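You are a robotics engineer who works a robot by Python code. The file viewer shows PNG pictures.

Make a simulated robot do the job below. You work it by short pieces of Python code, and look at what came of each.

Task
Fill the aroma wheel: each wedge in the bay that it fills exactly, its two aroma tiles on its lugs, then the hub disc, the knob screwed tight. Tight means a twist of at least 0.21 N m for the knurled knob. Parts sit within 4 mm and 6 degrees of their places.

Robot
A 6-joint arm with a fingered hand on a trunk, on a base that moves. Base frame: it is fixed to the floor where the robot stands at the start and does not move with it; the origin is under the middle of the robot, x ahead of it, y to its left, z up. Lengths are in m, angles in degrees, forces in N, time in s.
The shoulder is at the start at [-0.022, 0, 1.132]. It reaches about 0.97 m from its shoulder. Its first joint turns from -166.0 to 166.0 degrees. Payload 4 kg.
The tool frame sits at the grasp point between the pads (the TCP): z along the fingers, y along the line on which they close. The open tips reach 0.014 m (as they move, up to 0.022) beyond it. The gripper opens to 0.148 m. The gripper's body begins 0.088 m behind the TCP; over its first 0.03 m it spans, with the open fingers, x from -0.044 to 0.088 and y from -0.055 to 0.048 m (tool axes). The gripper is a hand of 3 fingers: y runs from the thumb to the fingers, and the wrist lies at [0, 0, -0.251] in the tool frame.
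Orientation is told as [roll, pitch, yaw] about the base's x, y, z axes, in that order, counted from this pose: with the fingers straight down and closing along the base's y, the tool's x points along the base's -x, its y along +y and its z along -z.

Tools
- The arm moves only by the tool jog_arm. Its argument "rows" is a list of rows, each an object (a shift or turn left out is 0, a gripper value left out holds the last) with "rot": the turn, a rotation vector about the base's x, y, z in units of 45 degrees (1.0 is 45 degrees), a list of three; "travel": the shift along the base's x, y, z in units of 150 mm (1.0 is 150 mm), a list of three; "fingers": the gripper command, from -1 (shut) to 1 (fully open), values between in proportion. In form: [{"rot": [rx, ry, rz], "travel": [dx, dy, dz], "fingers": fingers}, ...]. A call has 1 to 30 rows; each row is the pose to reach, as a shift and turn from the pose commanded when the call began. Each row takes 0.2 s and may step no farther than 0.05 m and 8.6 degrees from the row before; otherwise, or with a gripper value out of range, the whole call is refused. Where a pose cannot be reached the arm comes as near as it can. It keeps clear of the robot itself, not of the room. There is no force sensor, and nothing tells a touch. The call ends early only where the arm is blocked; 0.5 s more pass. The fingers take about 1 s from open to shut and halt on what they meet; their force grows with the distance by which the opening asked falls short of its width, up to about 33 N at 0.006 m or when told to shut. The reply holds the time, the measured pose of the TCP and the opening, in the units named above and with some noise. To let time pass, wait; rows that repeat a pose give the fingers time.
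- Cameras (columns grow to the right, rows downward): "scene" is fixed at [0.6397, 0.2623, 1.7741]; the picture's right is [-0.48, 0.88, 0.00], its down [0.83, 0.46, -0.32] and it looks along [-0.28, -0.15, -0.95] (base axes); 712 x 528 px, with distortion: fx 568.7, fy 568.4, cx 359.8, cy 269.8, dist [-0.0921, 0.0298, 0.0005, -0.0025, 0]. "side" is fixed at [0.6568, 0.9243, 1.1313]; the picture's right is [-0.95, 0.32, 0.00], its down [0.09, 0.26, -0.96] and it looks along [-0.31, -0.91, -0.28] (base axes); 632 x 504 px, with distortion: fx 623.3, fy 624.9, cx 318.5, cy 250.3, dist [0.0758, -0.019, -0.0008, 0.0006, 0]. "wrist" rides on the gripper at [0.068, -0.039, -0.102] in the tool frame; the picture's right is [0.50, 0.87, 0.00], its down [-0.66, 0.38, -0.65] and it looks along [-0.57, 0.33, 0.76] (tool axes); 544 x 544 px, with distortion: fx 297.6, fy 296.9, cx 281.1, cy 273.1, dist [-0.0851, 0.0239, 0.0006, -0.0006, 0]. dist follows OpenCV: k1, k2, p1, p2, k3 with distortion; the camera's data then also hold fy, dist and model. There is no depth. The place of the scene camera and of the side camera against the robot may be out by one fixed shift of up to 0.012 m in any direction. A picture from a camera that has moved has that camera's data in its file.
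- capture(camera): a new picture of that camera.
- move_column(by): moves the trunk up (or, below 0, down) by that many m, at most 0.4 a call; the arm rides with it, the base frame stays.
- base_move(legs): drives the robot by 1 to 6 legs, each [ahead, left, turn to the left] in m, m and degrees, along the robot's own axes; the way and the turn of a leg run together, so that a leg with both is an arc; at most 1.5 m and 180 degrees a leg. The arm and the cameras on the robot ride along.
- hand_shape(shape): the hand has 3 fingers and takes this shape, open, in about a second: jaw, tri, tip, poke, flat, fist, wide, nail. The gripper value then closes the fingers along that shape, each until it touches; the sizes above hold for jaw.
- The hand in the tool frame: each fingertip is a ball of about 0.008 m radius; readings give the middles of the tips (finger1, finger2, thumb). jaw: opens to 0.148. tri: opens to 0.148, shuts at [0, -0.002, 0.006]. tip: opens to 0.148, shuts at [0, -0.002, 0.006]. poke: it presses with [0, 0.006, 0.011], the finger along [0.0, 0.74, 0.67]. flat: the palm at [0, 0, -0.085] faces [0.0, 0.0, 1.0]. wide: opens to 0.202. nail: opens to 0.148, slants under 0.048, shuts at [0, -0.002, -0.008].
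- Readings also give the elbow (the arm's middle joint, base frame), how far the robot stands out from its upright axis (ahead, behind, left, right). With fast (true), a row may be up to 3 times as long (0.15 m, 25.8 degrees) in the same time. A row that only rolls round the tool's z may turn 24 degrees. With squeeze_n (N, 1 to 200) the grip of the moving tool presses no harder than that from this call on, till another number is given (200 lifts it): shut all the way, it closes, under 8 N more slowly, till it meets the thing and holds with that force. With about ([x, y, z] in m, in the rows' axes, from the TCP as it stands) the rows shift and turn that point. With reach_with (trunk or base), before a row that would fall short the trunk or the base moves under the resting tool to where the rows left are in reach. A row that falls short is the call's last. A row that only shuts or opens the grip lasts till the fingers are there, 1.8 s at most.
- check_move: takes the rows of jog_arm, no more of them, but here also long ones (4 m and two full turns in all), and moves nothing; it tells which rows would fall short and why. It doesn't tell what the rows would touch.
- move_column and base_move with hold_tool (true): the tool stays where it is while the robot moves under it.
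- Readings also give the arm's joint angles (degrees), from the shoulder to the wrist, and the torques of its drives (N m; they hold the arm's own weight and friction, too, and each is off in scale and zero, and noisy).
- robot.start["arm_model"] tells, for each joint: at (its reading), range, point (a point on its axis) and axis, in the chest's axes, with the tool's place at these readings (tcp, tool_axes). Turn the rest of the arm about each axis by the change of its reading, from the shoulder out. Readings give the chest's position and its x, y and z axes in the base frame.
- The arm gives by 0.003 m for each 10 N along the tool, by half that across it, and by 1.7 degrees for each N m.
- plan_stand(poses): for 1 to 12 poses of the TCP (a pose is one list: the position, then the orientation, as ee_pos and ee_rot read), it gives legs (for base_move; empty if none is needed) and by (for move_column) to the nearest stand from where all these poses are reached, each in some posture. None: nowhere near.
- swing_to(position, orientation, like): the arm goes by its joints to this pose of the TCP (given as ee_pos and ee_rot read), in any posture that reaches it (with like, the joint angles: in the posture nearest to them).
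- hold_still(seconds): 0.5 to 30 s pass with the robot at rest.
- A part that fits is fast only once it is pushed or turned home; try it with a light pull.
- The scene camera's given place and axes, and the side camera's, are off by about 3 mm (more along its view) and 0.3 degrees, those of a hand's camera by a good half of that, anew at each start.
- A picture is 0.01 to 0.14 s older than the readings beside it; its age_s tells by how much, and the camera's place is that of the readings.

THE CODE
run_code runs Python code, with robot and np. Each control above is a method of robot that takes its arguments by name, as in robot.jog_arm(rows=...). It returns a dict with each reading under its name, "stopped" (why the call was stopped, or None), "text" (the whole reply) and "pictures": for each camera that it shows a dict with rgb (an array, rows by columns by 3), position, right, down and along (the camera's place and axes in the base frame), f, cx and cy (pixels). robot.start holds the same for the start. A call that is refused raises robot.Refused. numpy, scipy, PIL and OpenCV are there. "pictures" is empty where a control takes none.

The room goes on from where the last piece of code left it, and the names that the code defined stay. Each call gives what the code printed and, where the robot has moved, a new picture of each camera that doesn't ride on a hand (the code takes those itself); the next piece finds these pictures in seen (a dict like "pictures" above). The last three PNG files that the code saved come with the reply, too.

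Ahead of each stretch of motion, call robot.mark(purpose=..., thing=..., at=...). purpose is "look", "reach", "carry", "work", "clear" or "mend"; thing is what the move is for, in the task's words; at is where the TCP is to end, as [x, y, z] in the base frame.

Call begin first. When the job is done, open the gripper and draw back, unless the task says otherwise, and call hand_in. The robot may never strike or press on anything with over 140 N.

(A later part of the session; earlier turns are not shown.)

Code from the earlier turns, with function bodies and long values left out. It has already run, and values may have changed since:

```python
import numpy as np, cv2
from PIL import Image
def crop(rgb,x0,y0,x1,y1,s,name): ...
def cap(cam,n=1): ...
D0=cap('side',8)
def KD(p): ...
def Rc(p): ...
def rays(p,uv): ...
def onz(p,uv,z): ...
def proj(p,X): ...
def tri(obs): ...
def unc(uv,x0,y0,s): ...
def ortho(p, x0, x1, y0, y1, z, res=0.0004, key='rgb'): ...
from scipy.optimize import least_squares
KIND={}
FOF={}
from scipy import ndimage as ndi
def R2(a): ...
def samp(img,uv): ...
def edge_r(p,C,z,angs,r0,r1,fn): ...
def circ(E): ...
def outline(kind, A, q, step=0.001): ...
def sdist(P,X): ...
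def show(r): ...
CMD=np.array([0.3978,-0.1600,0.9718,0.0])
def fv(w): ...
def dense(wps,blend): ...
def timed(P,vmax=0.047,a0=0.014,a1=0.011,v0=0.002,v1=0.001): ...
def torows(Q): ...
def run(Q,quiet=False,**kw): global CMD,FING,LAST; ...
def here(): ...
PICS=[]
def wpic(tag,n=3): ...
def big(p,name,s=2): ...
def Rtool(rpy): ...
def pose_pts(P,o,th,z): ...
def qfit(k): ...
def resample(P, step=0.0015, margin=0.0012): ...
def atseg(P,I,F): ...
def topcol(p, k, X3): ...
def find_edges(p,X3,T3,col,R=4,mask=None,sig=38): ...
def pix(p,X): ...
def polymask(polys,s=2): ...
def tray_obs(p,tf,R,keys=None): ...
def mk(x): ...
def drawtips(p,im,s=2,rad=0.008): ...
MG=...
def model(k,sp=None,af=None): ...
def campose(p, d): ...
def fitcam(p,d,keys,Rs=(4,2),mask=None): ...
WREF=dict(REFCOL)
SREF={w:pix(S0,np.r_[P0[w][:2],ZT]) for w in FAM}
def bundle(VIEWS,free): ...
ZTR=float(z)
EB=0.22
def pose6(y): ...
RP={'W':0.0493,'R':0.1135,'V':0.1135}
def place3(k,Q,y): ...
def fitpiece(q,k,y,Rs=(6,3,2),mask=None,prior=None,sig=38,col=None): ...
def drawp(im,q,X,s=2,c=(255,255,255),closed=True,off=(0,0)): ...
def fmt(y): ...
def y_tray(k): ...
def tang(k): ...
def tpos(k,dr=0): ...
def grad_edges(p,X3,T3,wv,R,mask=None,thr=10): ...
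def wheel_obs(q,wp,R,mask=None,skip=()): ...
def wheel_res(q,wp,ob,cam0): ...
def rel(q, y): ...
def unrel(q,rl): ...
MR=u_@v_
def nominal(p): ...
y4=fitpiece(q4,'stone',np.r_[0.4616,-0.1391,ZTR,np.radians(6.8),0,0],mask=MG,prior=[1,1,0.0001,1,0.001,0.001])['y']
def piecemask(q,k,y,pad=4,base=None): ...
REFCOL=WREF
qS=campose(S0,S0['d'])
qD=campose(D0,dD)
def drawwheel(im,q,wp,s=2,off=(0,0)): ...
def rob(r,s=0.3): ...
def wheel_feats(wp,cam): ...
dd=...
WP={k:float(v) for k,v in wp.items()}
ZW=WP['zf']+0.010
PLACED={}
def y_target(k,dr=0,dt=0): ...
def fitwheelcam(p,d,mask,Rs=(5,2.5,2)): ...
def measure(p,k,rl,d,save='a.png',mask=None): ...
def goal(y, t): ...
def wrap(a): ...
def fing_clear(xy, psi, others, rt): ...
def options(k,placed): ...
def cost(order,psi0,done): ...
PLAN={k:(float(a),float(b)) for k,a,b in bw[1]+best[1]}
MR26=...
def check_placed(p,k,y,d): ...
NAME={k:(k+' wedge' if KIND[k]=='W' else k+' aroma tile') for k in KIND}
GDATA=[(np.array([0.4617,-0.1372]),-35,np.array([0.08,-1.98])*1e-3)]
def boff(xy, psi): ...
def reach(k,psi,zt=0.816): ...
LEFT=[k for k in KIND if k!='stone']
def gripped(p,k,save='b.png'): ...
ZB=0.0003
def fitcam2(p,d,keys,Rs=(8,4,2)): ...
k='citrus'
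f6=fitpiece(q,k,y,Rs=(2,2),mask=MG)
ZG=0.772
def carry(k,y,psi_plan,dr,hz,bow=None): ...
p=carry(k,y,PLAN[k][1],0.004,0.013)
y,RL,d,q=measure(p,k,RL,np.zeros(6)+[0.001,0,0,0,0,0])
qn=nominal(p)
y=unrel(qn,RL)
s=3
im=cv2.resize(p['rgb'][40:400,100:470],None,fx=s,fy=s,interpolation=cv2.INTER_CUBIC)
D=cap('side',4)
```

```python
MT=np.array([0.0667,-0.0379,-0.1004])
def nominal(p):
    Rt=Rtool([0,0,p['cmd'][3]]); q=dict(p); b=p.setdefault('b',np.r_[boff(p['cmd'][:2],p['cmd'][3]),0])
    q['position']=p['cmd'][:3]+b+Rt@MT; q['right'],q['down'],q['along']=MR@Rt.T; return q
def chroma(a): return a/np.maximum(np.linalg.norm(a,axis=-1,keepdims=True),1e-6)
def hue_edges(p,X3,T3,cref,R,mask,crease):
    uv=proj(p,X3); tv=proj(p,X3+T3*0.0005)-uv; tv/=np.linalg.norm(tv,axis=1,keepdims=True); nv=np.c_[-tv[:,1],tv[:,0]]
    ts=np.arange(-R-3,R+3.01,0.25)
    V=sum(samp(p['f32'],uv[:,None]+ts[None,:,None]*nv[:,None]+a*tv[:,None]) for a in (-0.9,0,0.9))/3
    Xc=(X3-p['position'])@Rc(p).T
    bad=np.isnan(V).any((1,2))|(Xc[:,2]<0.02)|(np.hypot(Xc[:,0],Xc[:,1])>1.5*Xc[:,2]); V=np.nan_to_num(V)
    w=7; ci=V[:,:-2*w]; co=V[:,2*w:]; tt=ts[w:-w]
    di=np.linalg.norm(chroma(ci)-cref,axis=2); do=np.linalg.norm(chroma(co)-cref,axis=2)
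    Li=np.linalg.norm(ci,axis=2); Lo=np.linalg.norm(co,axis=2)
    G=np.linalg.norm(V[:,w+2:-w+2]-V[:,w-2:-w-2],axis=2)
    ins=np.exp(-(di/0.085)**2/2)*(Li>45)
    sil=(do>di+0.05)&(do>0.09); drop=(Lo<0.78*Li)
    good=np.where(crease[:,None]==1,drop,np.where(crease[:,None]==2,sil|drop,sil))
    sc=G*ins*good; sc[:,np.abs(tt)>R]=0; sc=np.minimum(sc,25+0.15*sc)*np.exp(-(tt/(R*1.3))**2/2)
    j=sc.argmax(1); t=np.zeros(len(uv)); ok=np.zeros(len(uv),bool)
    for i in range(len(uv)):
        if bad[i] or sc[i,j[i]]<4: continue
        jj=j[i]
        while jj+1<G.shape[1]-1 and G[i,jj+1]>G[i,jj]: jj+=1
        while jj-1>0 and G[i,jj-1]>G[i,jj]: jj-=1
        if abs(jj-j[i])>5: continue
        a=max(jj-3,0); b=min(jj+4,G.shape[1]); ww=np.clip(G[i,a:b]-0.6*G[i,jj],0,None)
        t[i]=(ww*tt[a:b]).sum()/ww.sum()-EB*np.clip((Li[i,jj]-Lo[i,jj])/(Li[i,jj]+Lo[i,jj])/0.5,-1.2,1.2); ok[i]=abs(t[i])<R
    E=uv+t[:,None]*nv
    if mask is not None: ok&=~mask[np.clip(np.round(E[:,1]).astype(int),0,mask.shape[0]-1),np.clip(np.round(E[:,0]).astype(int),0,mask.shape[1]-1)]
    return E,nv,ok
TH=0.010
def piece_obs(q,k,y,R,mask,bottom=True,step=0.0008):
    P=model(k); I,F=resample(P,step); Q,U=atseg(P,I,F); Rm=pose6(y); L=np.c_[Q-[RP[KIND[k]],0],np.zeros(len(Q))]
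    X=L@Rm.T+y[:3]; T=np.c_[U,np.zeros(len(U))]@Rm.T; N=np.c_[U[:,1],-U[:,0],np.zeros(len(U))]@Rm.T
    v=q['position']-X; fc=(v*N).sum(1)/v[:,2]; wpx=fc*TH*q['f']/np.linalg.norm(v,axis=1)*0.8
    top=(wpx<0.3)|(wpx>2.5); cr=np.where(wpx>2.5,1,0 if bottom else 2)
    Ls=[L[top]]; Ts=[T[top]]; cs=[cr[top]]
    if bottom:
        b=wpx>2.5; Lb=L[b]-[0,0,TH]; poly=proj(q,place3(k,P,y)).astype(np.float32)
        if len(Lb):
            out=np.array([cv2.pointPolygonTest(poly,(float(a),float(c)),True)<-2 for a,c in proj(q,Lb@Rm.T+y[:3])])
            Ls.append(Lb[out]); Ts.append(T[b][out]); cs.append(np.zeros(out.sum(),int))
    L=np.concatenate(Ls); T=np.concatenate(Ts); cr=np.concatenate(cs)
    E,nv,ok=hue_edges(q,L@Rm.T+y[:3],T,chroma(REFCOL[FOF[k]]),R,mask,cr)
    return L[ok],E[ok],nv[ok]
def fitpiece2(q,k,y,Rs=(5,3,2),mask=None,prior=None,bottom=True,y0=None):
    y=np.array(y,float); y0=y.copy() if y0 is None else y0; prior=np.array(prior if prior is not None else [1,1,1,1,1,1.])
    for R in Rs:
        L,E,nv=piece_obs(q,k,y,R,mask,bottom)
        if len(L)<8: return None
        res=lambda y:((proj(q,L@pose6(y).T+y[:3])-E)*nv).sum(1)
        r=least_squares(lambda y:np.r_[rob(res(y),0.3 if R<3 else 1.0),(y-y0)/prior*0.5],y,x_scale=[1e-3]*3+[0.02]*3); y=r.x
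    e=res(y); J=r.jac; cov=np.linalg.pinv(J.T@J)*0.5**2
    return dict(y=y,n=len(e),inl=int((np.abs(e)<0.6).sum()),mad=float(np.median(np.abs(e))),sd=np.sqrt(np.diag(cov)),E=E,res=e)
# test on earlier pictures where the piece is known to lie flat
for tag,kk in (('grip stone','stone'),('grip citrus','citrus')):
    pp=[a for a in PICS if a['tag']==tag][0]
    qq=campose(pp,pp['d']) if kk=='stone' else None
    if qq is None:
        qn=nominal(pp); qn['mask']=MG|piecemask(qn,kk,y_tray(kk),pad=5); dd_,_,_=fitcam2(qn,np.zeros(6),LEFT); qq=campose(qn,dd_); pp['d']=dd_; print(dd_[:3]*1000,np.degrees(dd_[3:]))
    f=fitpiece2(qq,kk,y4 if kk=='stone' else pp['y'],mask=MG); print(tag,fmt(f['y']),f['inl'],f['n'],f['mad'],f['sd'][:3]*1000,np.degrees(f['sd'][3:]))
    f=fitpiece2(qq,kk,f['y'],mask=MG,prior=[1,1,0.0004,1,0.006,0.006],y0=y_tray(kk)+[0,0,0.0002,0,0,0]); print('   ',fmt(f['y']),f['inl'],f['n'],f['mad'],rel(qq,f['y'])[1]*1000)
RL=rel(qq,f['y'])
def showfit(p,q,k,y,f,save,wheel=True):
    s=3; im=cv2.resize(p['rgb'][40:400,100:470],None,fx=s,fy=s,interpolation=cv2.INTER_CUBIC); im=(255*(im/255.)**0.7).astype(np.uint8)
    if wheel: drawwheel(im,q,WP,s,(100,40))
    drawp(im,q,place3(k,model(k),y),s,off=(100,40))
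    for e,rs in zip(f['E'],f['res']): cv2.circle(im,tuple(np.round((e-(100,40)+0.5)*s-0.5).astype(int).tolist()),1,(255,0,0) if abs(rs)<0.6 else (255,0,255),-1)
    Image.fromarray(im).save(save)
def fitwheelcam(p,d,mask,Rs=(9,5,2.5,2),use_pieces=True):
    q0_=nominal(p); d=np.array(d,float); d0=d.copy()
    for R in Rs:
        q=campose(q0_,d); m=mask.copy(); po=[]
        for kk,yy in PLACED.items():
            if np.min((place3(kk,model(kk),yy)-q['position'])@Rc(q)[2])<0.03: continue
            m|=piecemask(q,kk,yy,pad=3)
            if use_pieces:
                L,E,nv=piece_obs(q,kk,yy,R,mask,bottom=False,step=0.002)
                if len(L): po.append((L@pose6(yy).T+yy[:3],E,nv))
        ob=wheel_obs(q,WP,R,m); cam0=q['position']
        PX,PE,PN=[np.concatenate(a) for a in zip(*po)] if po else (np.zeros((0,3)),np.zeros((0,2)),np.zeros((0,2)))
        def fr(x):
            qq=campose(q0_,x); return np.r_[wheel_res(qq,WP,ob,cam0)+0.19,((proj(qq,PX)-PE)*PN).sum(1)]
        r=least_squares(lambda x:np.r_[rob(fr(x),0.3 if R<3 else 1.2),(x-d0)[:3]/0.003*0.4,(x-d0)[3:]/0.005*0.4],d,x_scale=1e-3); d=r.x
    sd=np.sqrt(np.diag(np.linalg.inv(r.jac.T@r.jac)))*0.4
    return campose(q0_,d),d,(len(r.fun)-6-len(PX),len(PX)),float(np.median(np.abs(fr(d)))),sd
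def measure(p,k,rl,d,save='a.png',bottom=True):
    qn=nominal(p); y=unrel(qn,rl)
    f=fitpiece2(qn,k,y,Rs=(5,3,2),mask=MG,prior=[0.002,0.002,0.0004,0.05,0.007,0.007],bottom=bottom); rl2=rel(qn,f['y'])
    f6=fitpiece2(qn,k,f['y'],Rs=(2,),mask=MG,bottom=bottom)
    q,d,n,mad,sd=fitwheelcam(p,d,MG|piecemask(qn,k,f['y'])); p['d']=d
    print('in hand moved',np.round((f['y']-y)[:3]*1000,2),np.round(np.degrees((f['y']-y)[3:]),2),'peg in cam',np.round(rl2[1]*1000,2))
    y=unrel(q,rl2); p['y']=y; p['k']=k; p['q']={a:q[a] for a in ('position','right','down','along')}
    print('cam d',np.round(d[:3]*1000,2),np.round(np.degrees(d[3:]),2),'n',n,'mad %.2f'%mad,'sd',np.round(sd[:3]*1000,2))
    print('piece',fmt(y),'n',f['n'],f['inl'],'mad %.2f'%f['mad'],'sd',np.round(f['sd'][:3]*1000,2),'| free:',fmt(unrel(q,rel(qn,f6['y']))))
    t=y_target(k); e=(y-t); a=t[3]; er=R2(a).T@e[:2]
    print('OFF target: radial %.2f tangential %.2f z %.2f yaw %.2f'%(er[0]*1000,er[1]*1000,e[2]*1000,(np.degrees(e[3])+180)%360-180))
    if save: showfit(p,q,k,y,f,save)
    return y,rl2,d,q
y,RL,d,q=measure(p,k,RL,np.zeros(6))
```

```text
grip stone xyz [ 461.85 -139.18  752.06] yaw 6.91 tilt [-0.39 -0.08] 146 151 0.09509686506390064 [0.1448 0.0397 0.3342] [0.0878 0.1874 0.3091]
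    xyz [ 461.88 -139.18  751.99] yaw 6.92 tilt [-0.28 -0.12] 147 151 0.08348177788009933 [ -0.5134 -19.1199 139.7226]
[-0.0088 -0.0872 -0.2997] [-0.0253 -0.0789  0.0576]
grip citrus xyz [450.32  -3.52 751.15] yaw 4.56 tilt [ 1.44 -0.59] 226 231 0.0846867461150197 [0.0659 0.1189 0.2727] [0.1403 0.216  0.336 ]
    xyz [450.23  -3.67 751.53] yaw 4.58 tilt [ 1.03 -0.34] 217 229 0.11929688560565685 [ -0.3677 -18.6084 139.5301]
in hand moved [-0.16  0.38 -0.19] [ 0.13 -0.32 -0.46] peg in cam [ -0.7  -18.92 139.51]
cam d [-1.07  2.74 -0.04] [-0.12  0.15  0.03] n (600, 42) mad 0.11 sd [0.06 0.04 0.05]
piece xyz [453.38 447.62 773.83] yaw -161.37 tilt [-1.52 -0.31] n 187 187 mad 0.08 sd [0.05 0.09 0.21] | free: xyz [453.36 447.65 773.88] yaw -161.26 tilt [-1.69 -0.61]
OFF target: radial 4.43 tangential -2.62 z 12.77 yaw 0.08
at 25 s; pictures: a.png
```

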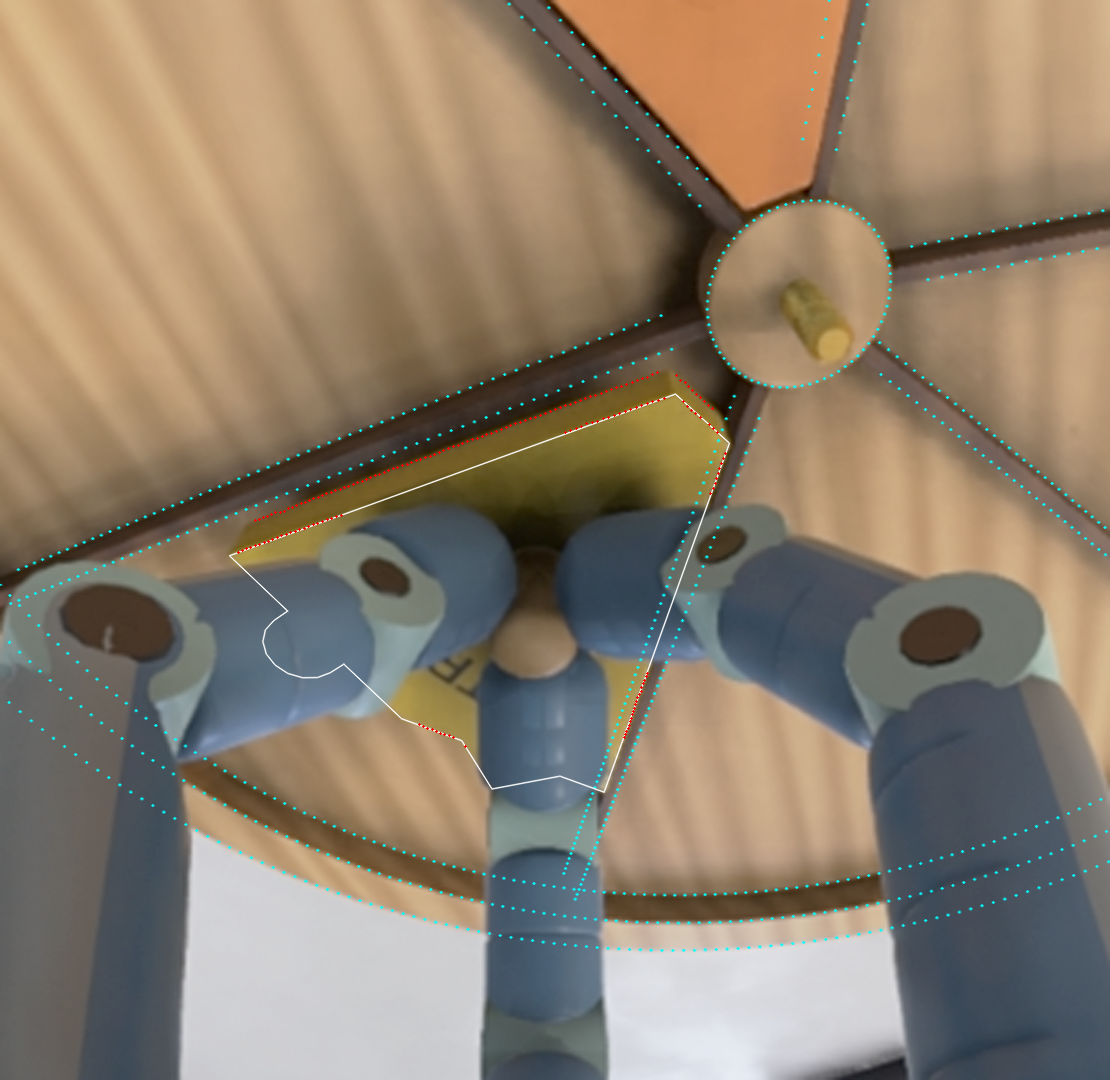

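```python
GDATA.append((p['cmd'][:2],p['cmd'][3],y[:2]-p['cmd'][:2]))
def insert_wedge(k,y):
    z0=y[2]-ZW
    G1=goal(y,y_target(k,0.004)); G2=goal(y,y_target(k,-0.0005))
    up=lambda G,dz:G+[0,0,dz,0,0]
    Q=np.array([up(G1,min(z0-0.001,0.011)),up(G1,0.0075),up(G1,0.0035),up(G1*0.4+G2*0.6,0.0010),up(G2,0.0)])
    r=run(Q); return wpic('in '+k)
p=insert_wedge(k,y); y,RL,d,q=measure(p,k,RL,np.zeros(6),bottom=False)
```

```text
rows 5 t 26.7 cmd [   0.4576    0.4451    0.7785 -151.1375] err mm [-0.3 -2.   0.2] rot [0.0, 0.0, -150.9] w 0.0205 stop None
in hand moved [-0.42  0.22  0.68] [-0.08 -0.5   0.26] peg in cam [ -1.17 -18.46 139.02]
cam d [0.43 1.26 0.05] [-0.11  0.14  0.18] n (532, 45) mad 0.09 sd [0.05 0.04 0.06]
piece xyz [459.21 447.12 761.81] yaw -161.38 tilt [-2.02 -0.07] n 134 129 mad 0.11 sd [0.07 0.16 0.29] | free: xyz [459.44 448.15 763.72] yaw -160.97 tilt [-0.73 -1.2 ]
OFF target: radial -0.94 tangential -0.29 z 0.75 yaw 0.07
at 27 s; pictures: scene, side, a.png
```

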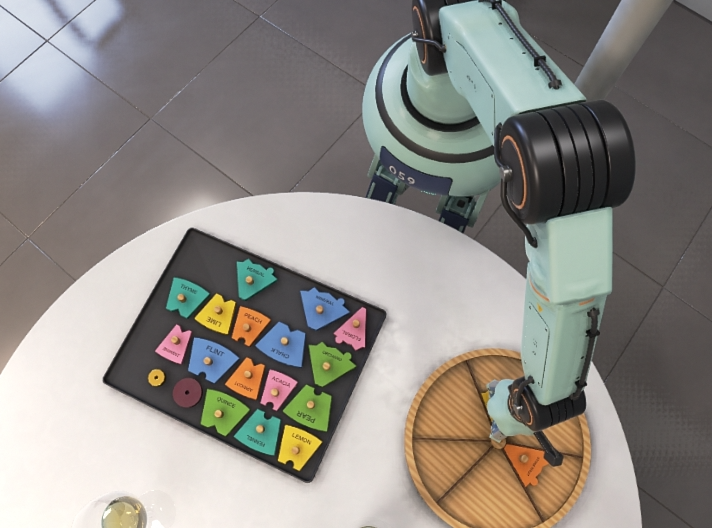

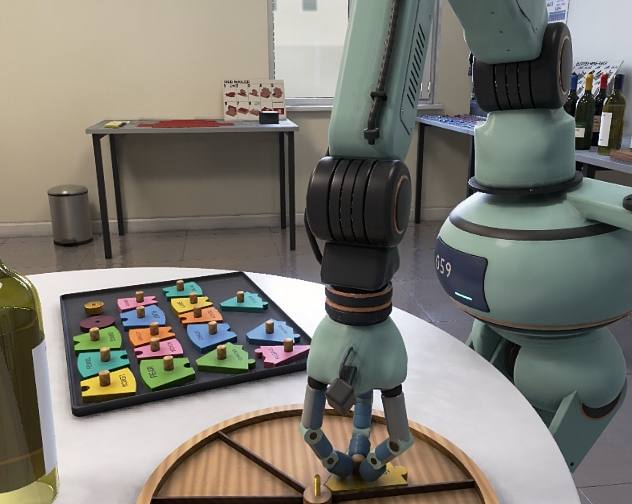

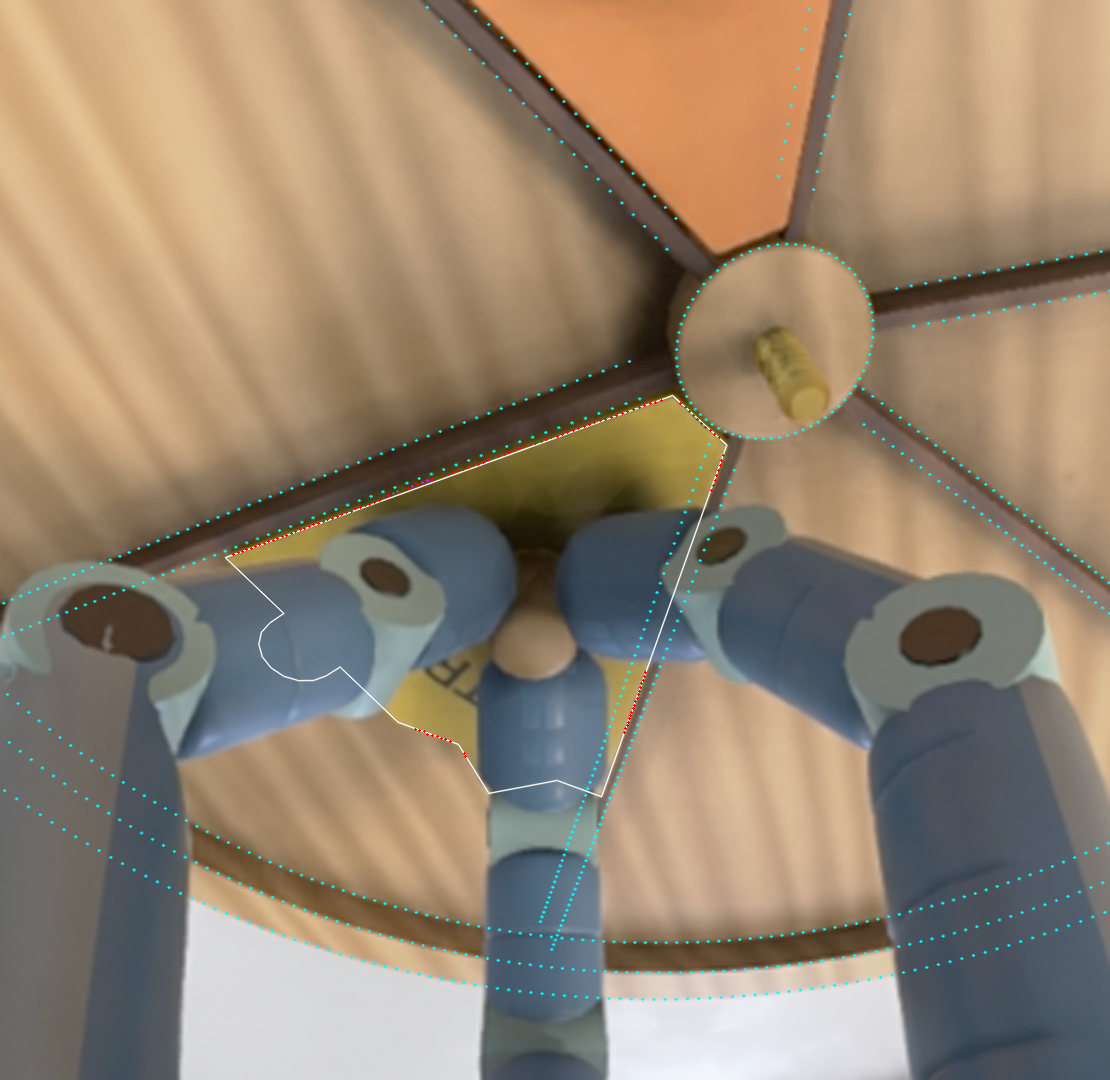

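```python
def check_placed(p,k,y,d,save=None):
    q,d,n,mad,sd=fitwheelcam(p,d,MR26|piecemask(campose(nominal(p),d),k,y),Rs=(4,2.5,2)); p['d']=d; p['q']={a:q[a] for a in ('position','right','down','along')}
    y0=np.r_[y[:2],ZW,y[3],0,0]
    f=fitpiece2(q,k,y0,Rs=(3,2,2),mask=MR26,prior=[1,1,0.00005,1,0.0005,0.0005],bottom=False); f6=fitpiece2(q,k,f['y'],Rs=(3,2),mask=MR26,bottom=False)
    t=y_target(k); e=f['y']-t; er=R2(t[3]).T@e[:2]; PLACED[k]=f['y']; p['k']=k; p['y']=f['y']
    print('PLACED',k,'radial %.2f tangential %.2f yaw %.2f'%(er[0]*1000,er[1]*1000,wrap(np.degrees(e[3]))),'mad %.2f'%f['mad'],f['inl'],f['n'],'| free z %.2f tilt'%((f6['y'][2]-ZW)*1000),np.round(np.degrees(f6['y'][4:]),2),'cam d',np.round(d[:3]*1000,2))
    if save: showfit(p,q,k,f['y'],f,save,wheel=False)
    return f,f6
def release(k,y,d,save='c.png'):
    robot.mark(purpose='clear',thing=NAME[k],at=[float(CMD[0]),float(CMD[1]),0.816])
    r=run([np.r_[CMD,fv(0.026)]]); print(r['fingertips'])
    return check_placed(wpic('rel '+k),k,y,d,save)
def gripped(p,k,save='b.png'):
    qn=nominal(p); others=[j for j in LEFT if j!=k]; d=np.zeros(6)
    qn['mask']=MG|piecemask(qn,k,y_tray(k),pad=5)
    try:
        d,ob,m=fitcam2(qn,np.zeros(6),others); print('tray cam d',np.round(d[:3]*1000,2),np.round(np.degrees(d[3:]),2),'n',ob,'mad %.2f'%m)
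    except Exception as e: print('no tray fit',e); ob=0
    if ob<120: d=np.zeros(6)
    q=campose(qn,d); p['d']=d; p['q']={a:q[a] for a in ('position','right','down','along')}
    y0=y_tray(k); y0[2]=ZTR+ZB
    f=fitpiece2(q,k,y0,Rs=(8,4,2,2),mask=MG,prior=[1,1,0.0003 if ob>=120 else 0.0007,1,0.004,0.004]); y=f['y']
    f6=fitpiece2(q,k,y,Rs=(2,),mask=MG)
    print('grip',fmt(y),'moved',np.round((y-y_tray(k))[:2]*1000,2),'turned %.2f'%wrap(np.degrees(y[3]-y0[3])),f['inl'],f['n'],'mad %.2f'%f['mad'],'| free',fmt(f6['y']))
    rl=rel(q,y); print('peg in cam',np.round(rl[1]*1000,2),'off cmd',np.round((y[:3]-p['cmd'][:3])*1000,2)); p['y']=y; p['k']=k
    if ob>=120: GDATA.append((p['cmd'][:2],p['cmd'][3],y[:2]-p['cmd'][:2]))
    if save: showfit(p,q,k,y,f,save,wheel=False)
    return y,rl
GDATA.append((p['cmd'][:2],p['cmd'][3],y[:2]-p['cmd'][:2]))
f,f6=release(k,y,d)
if abs(f6['y'][2]-ZW)<0.002 and np.abs(f6['y'][4:]).max()<0.035:
    k='orchard'; p=reach(k,PLAN[k][0]); y,RL=gripped(p,k)
```

```text
rows 1 t 27.7 cmd [   0.4576    0.4451    0.7785 -151.1375] err mm [ 0.2 -1.6  0.1] rot [0.0, 0.1, -150.9] w 0.025 stop None
[[0.0111, 0.0054, 0.0034], [-0.0115, 0.007, 0.003], [-0.0001, -0.0169, 0.0036]]
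PLACED citrus radial -0.94 tangential -0.28 yaw 0.41 mad 0.24 93 95 | free z 0.43 tilt [-1.31 -0.39] cam d [0.67 1.12 0.15]
rows 13 t 31.9 cmd [   0.5329    0.1353    0.772  -110.    ] err mm [ 0.9 -1.2 -0.5] rot [0.0, 0.1, -109.9] w 0.0099 stop None
[[0.0095, 0.0048, 0.0051], [-0.0105, 0.0063, 0.0057], [-0.0001, -0.0126, 0.005]]
tray cam d [-0.38  0.9   0.32] [-0.12  0.    0.02] n 943 mad 0.12
grip xyz [533.65 135.1  751.82] yaw 185.27 tilt [ 0.19 -0.2 ] moved [ 0.55 -0.17] turned 0.81 158 182 mad 0.13 | free xyz [533.71 135.31 752.52] yaw 185.22 tilt [ 0.67 -0.87]
peg in cam [ -0.11 -20.21 142.41] off cmd [  0.8   -0.22 -20.18]
at 32 s; pictures: scene, side, c.png, b.png
```

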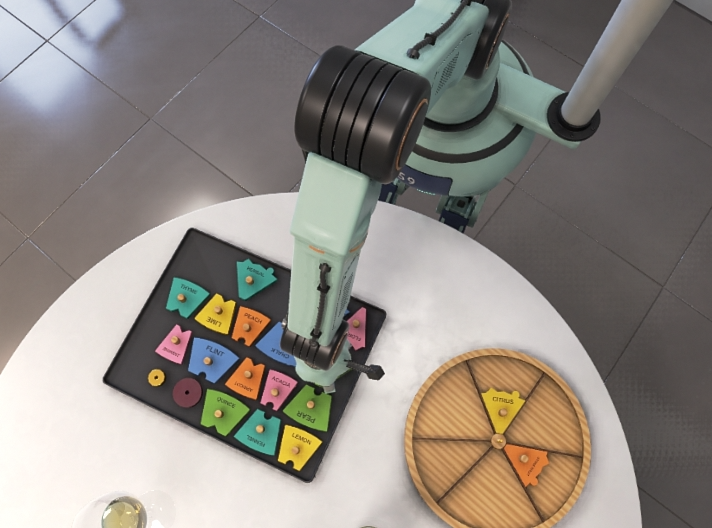

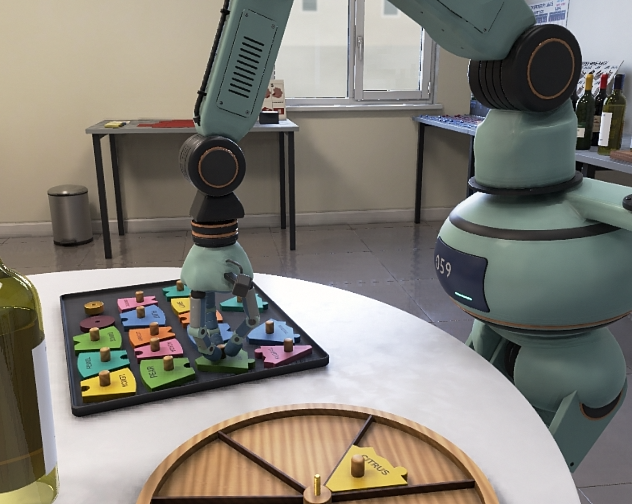

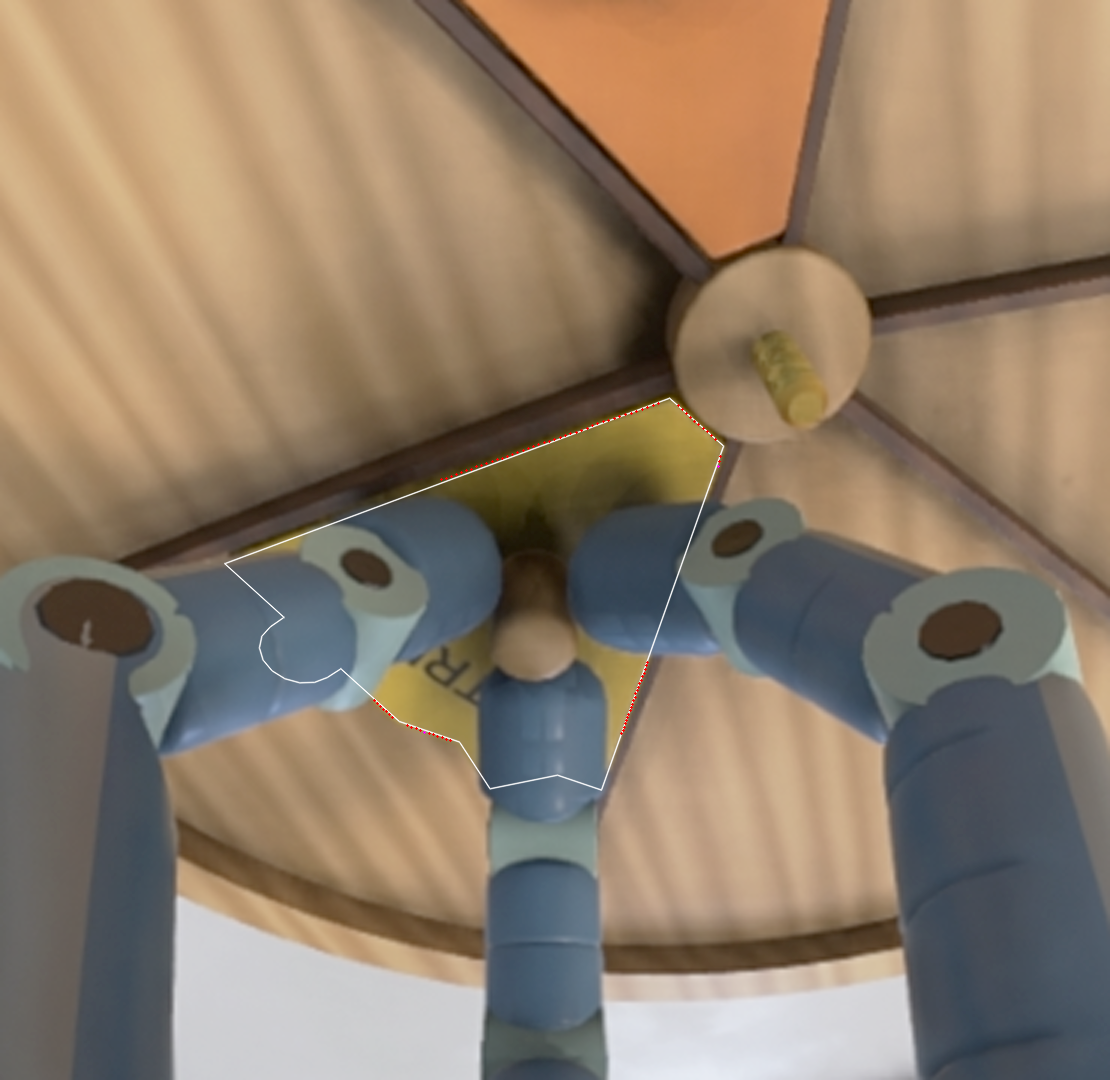

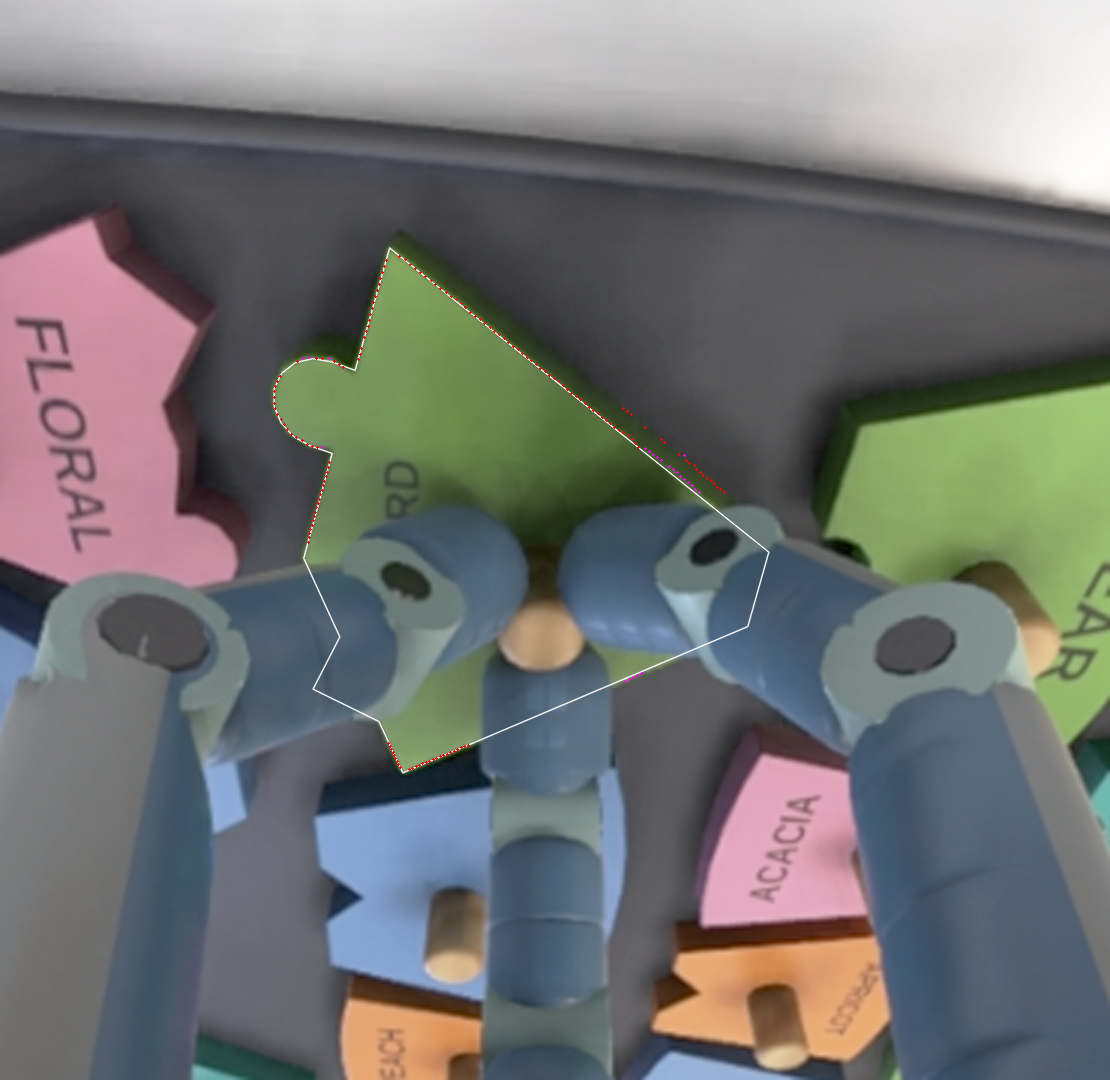

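```python
def reach(k,psi,zt=0.818):
    pk=y_tray(k)[:2]; g=pk-boff(pk,psi); h=here(); w=fv(0.036)
    Q=timed(dense([h,[h[0],h[1],zt,h[3],h[4]],[g[0],g[1],zt-0.006,psi,w],[g[0],g[1],ZG,psi,w]],[(zt-h[2]-0.016,0.06),(0.06,0.021)]))
    Q[:,4]=np.where(np.arange(len(Q))>=3,w,h[4])
    Q=np.r_[Q,[np.r_[Q[-1,:4],-1]]]
    c=robot.check_move(rows=torows(Q))['text']; assert c.startswith('every'),c
    robot.mark(purpose='reach',thing=NAME[k],at=[float(g[0]),float(g[1]),ZG])
    r=run(Q,squeeze_n=12); print(r['fingertips'])
    return wpic('grip '+k)
def release(k,y,d,save='c.png',w=0.030):
    robot.mark(purpose='clear',thing=NAME[k],at=[float(CMD[0]),float(CMD[1]),0.818])
    r=run([np.r_[CMD,fv(max(w,LAST['grip_width']+0.012))]]); print(r['fingertips'])
    return check_placed(wpic('rel '+k),k,y,d,save)
MR26=ndi.binary_dilation(MR26,iterations=3)
qD=campose(qD,dd)
def fixed(cam,n=4):
    p=cap(cam,n); q=dict(qS if cam=='scene' else qD); q['rgb']=p['rgb']; q['f32']=p['f32']; return q
def scene_check(keys=None):
    global REFCOL
    S=fixed('scene'); REFCOL=SREF
    for kk in keys or list(PLACED):
        yy=PLACED[kk]; f=fitpiece2(S,kk,yy,Rs=(1.5,1.5),prior=[1,1,0.00005,1,0.0005,0.0005],bottom=False)
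        if f is None: print(kk,'hidden'); continue
        t=y_target(kk); e=f['y']-t; er=R2(t[3]).T@e[:2]
        print('scene',kk,'radial %.2f tangential %.2f yaw %.2f'%(er[0]*1000,er[1]*1000,wrap(np.degrees(e[3]))),f['inl'],f['n'])
    REFCOL=WREF
scene_check()
p=carry(k,y,PLAN[k][1],0.004,0.013)
y,RL,d,q=measure(p,k,RL,np.zeros(6))
```

```text
scene stone radial -0.29 tangential -0.61 yaw 0.08 179 179
scene citrus radial -0.94 tangential 0.29 yaw -0.10 174 174
rows 15 t 35.3 cmd [  0.4958   0.4103   0.7942 -33.7154] err mm [ 1.   0.1 -0.6] rot [0.0, 0.1, -33.8] w 0.0104 stop None
[[0.0095, 0.0048, 0.0051], [-0.0096, 0.0046, 0.005], [-0.0003, -0.0133, 0.0055]]
in hand moved [-0.31 -0.13  0.93] [-0.04  1.1  -0.19] peg in cam [ -0.26 -19.83 141.52]
cam d [-0.01  1.39 -0.42] [-0.17 -0.21 -0.15] n (648, 159) mad 0.15 sd [0.04 0.05 0.03]
piece xyz [498.45 410.9  774.39] yaw -98.65 tilt [ 1.2  -0.15] n 202 193 mad 0.19 sd [0.06 0.05 0.19] | free: xyz [498.3  410.98 774.98] yaw -98.64 tilt [ 1.98 -0.01]
OFF target: radial 2.46 tangential 0.91 z 13.33 yaw -0.20
at 35 s; pictures: scene, side, a.png
```

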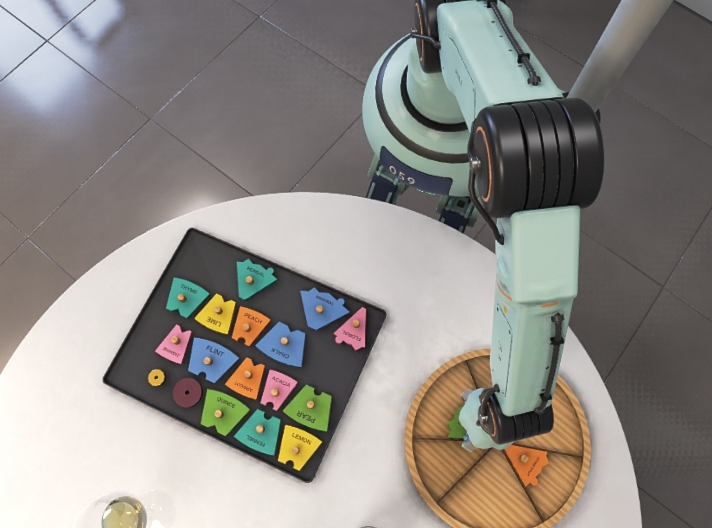

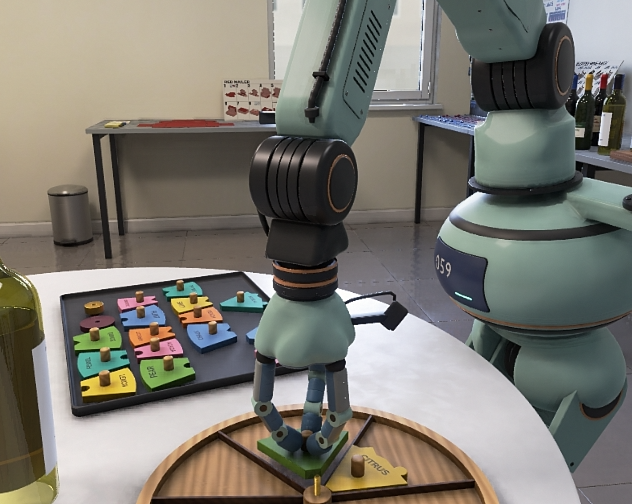

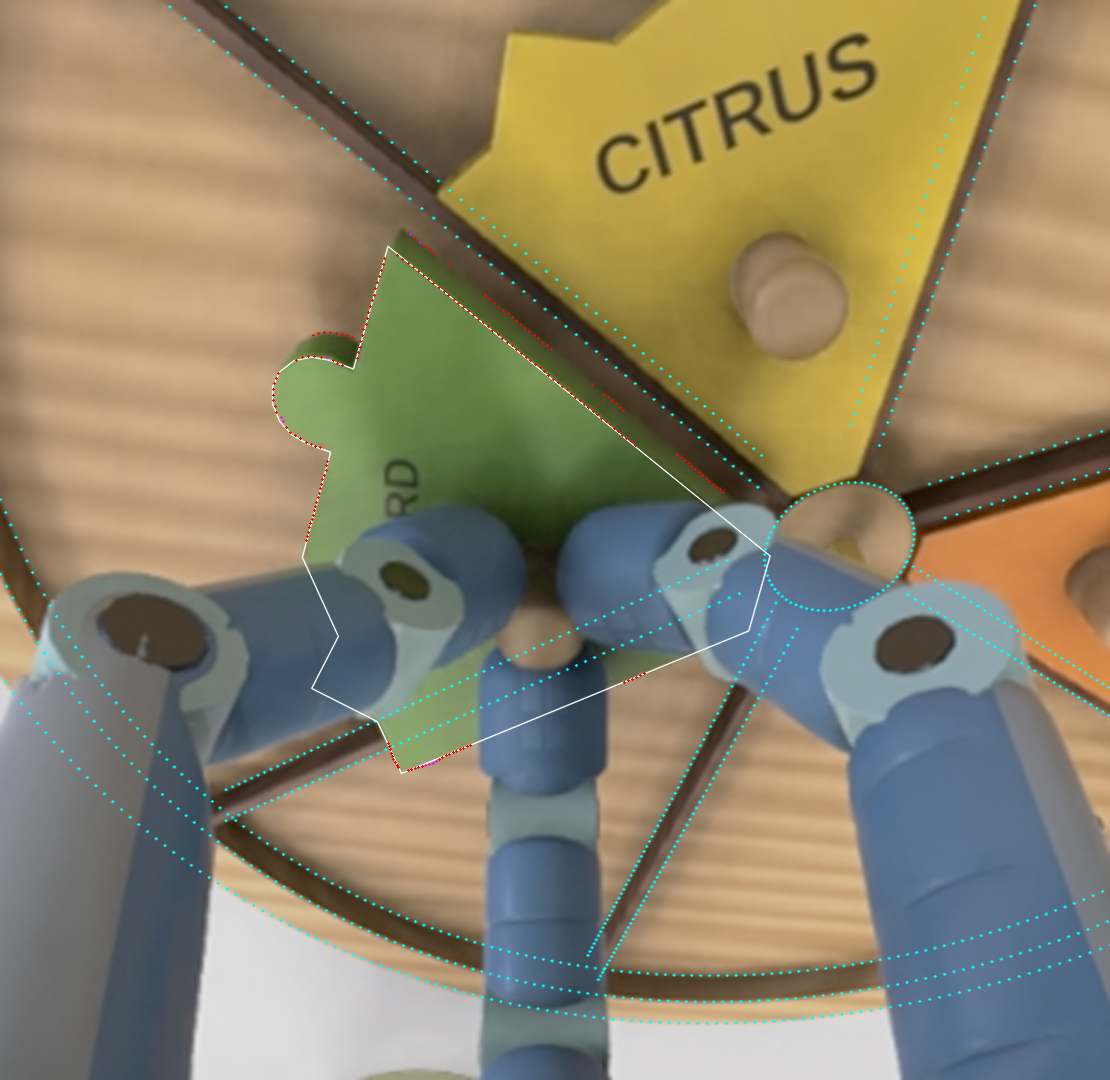

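```python
GDATA.append((p['cmd'][:2],p['cmd'][3],y[:2]-p['cmd'][:2]))
h=here(); Q=np.array([h-[0,0,dz,0,0] for dz in (0.003,0.0075,0.0105)])
r=run(Q); p=wpic('mid '+k); y,RL,d,q=measure(p,k,RL,d,bottom=False,save=None)
if y[2]-ZW<0.005:
    G2=goal(y,y_target(k,-0.0005)); h=here()
    r=run([h*0.4+G2*0.6-[0,0,0.0003,0,0],G2]); p=wpic('in '+k); y,RL,d,q=measure(p,k,RL,d,bottom=False)
```

```text
rows 3 t 36.2 cmd [  0.4958   0.4103   0.7837 -33.7154] err mm [ 1.2  0.6 -0.8] rot [0.0, 0.0, -33.9] w 0.0104 stop None
in hand moved [ 0.   -0.02 -0.07] [-0.03  0.35 -0.05] peg in cam [ -0.28 -19.87 141.57]
cam d [-0.23  0.44 -0.89] [-0.15 -0.21 -0.19] n (638, 148) mad 0.15 sd [0.04 0.05 0.03]
piece xyz [498.47 410.2  763.35] yaw -98.72 tilt [ 1.56 -0.2 ] n 165 154 mad 0.09 sd [0.09 0.06 0.27] | free: xyz [498.37 410.27 763.7 ] yaw -98.74 tilt [ 1.94 -0.06]
OFF target: radial 3.15 tangential 1.04 z 2.29 yaw -0.27
rows 2 t 36.8 cmd [  0.4954   0.414    0.7814 -33.4435] err mm [ 0.3 -0.5 -1.2] rot [0.0, 0.0, -33.4] w 0.0104 stop None
in hand moved [-0.02 -0.01  0.05] [-0.14  0.09  0.01] peg in cam [ -0.29 -19.85 141.52]
cam d [-0.12 -0.58 -0.2 ] [-0.14 -0.25  0.05] n (631, 142) mad 0.16 sd [0.04 0.05 0.03]
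piece xyz [498.18 413.28 761.86] yaw -98.35 tilt [ 1.66 -0.22] n 163 153 mad 0.08 sd [0.09 0.06 0.27] | free: xyz [498.   413.39 762.44] yaw -98.40 tilt [2.05 0.09]
OFF target: radial 0.14 tangential 0.29 z 0.80 yaw 0.10
at 37 s; pictures: scene, side, a.png
```

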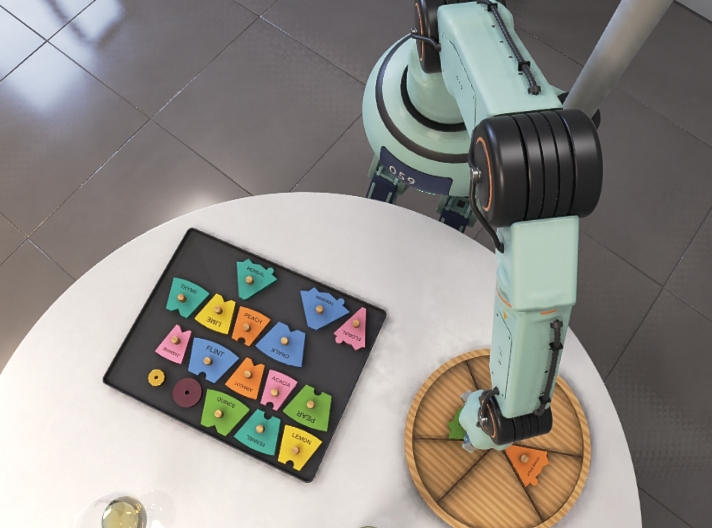

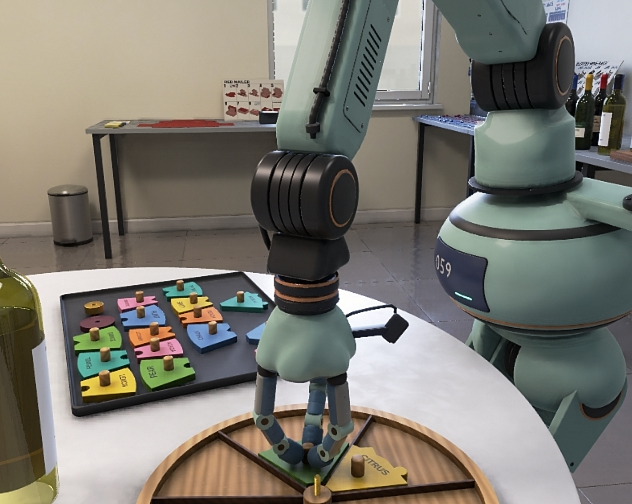

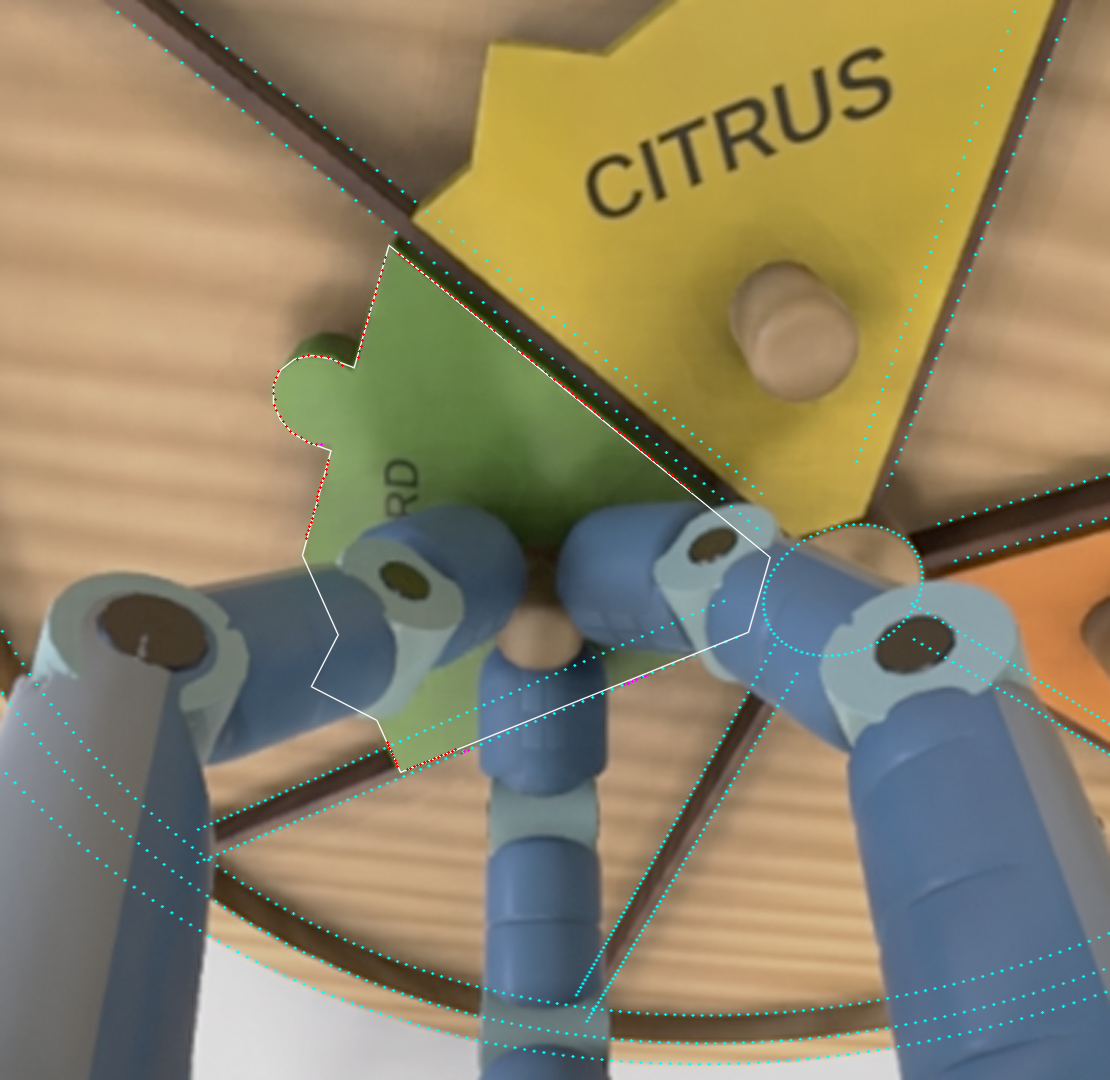

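```python
GDATA.append((p['cmd'][:2],p['cmd'][3],y[:2]-p['cmd'][:2]))
f,f6=release(k,y,d)
if abs(f6['y'][2]-ZW)<0.002 and np.abs(f6['y'][4:]).max()<0.035:
    k='floral'; p=reach(k,PLAN[k][0]); y,RL=gripped(p,k); scene_check()
```

```text
rows 1 t 37.8 cmd [  0.4954   0.414    0.7814 -33.4435] err mm [ 0.2 -0.8 -1.2] rot [0.0, 0.0, -33.4] w 0.0314 stop None
[[0.0199, 0.0108, 0.0047], [-0.02, 0.0111, 0.0056], [-0.0001, -0.0238, 0.006]]
PLACED orchard radial 0.48 tangential 0.26 yaw 0.14 mad 0.15 150 160 | free z -0.65 tilt [ 0.55 -0.42] cam d [-0.41 -0.78 -0.15]
rows 13 t 42.4 cmd [ 0.4374  0.1452  0.772  10.    ] err mm [ 1.7 -0.1  0.9] rot [-0.2, -0.2, 10.2] w 0.0107 stop None
[[0.0105, 0.0059, 0.0048], [-0.01, 0.0055, 0.005], [0.0002, -0.0122, 0.0051]]
tray cam d [-0.67 -0.32  0.47] [ 0.03 -0.46  0.15] n 434 mad 0.09
grip xyz [438.19 145.2  752.  ] yaw 3.88 tilt [ 0.39 -0.21] moved [-0.68  1.06] turned -0.38 107 121 mad 0.16 | free xyz [438.11 145.02 752.27] yaw 4.03 tilt [2.23 0.33]
peg in cam [  0.57 -21.08 142.07] off cmd [  0.8    0.04 -20.  ]
scene stone radial -0.28 tangential -0.62 yaw 0.10 179 179
scene citrus radial -0.93 tangential 0.29 yaw -0.14 174 174
scene orchard radial 0.75 tangential 0.44 yaw 0.01 253 258
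at 42 s; pictures: scene, side, c.png, b.png
```

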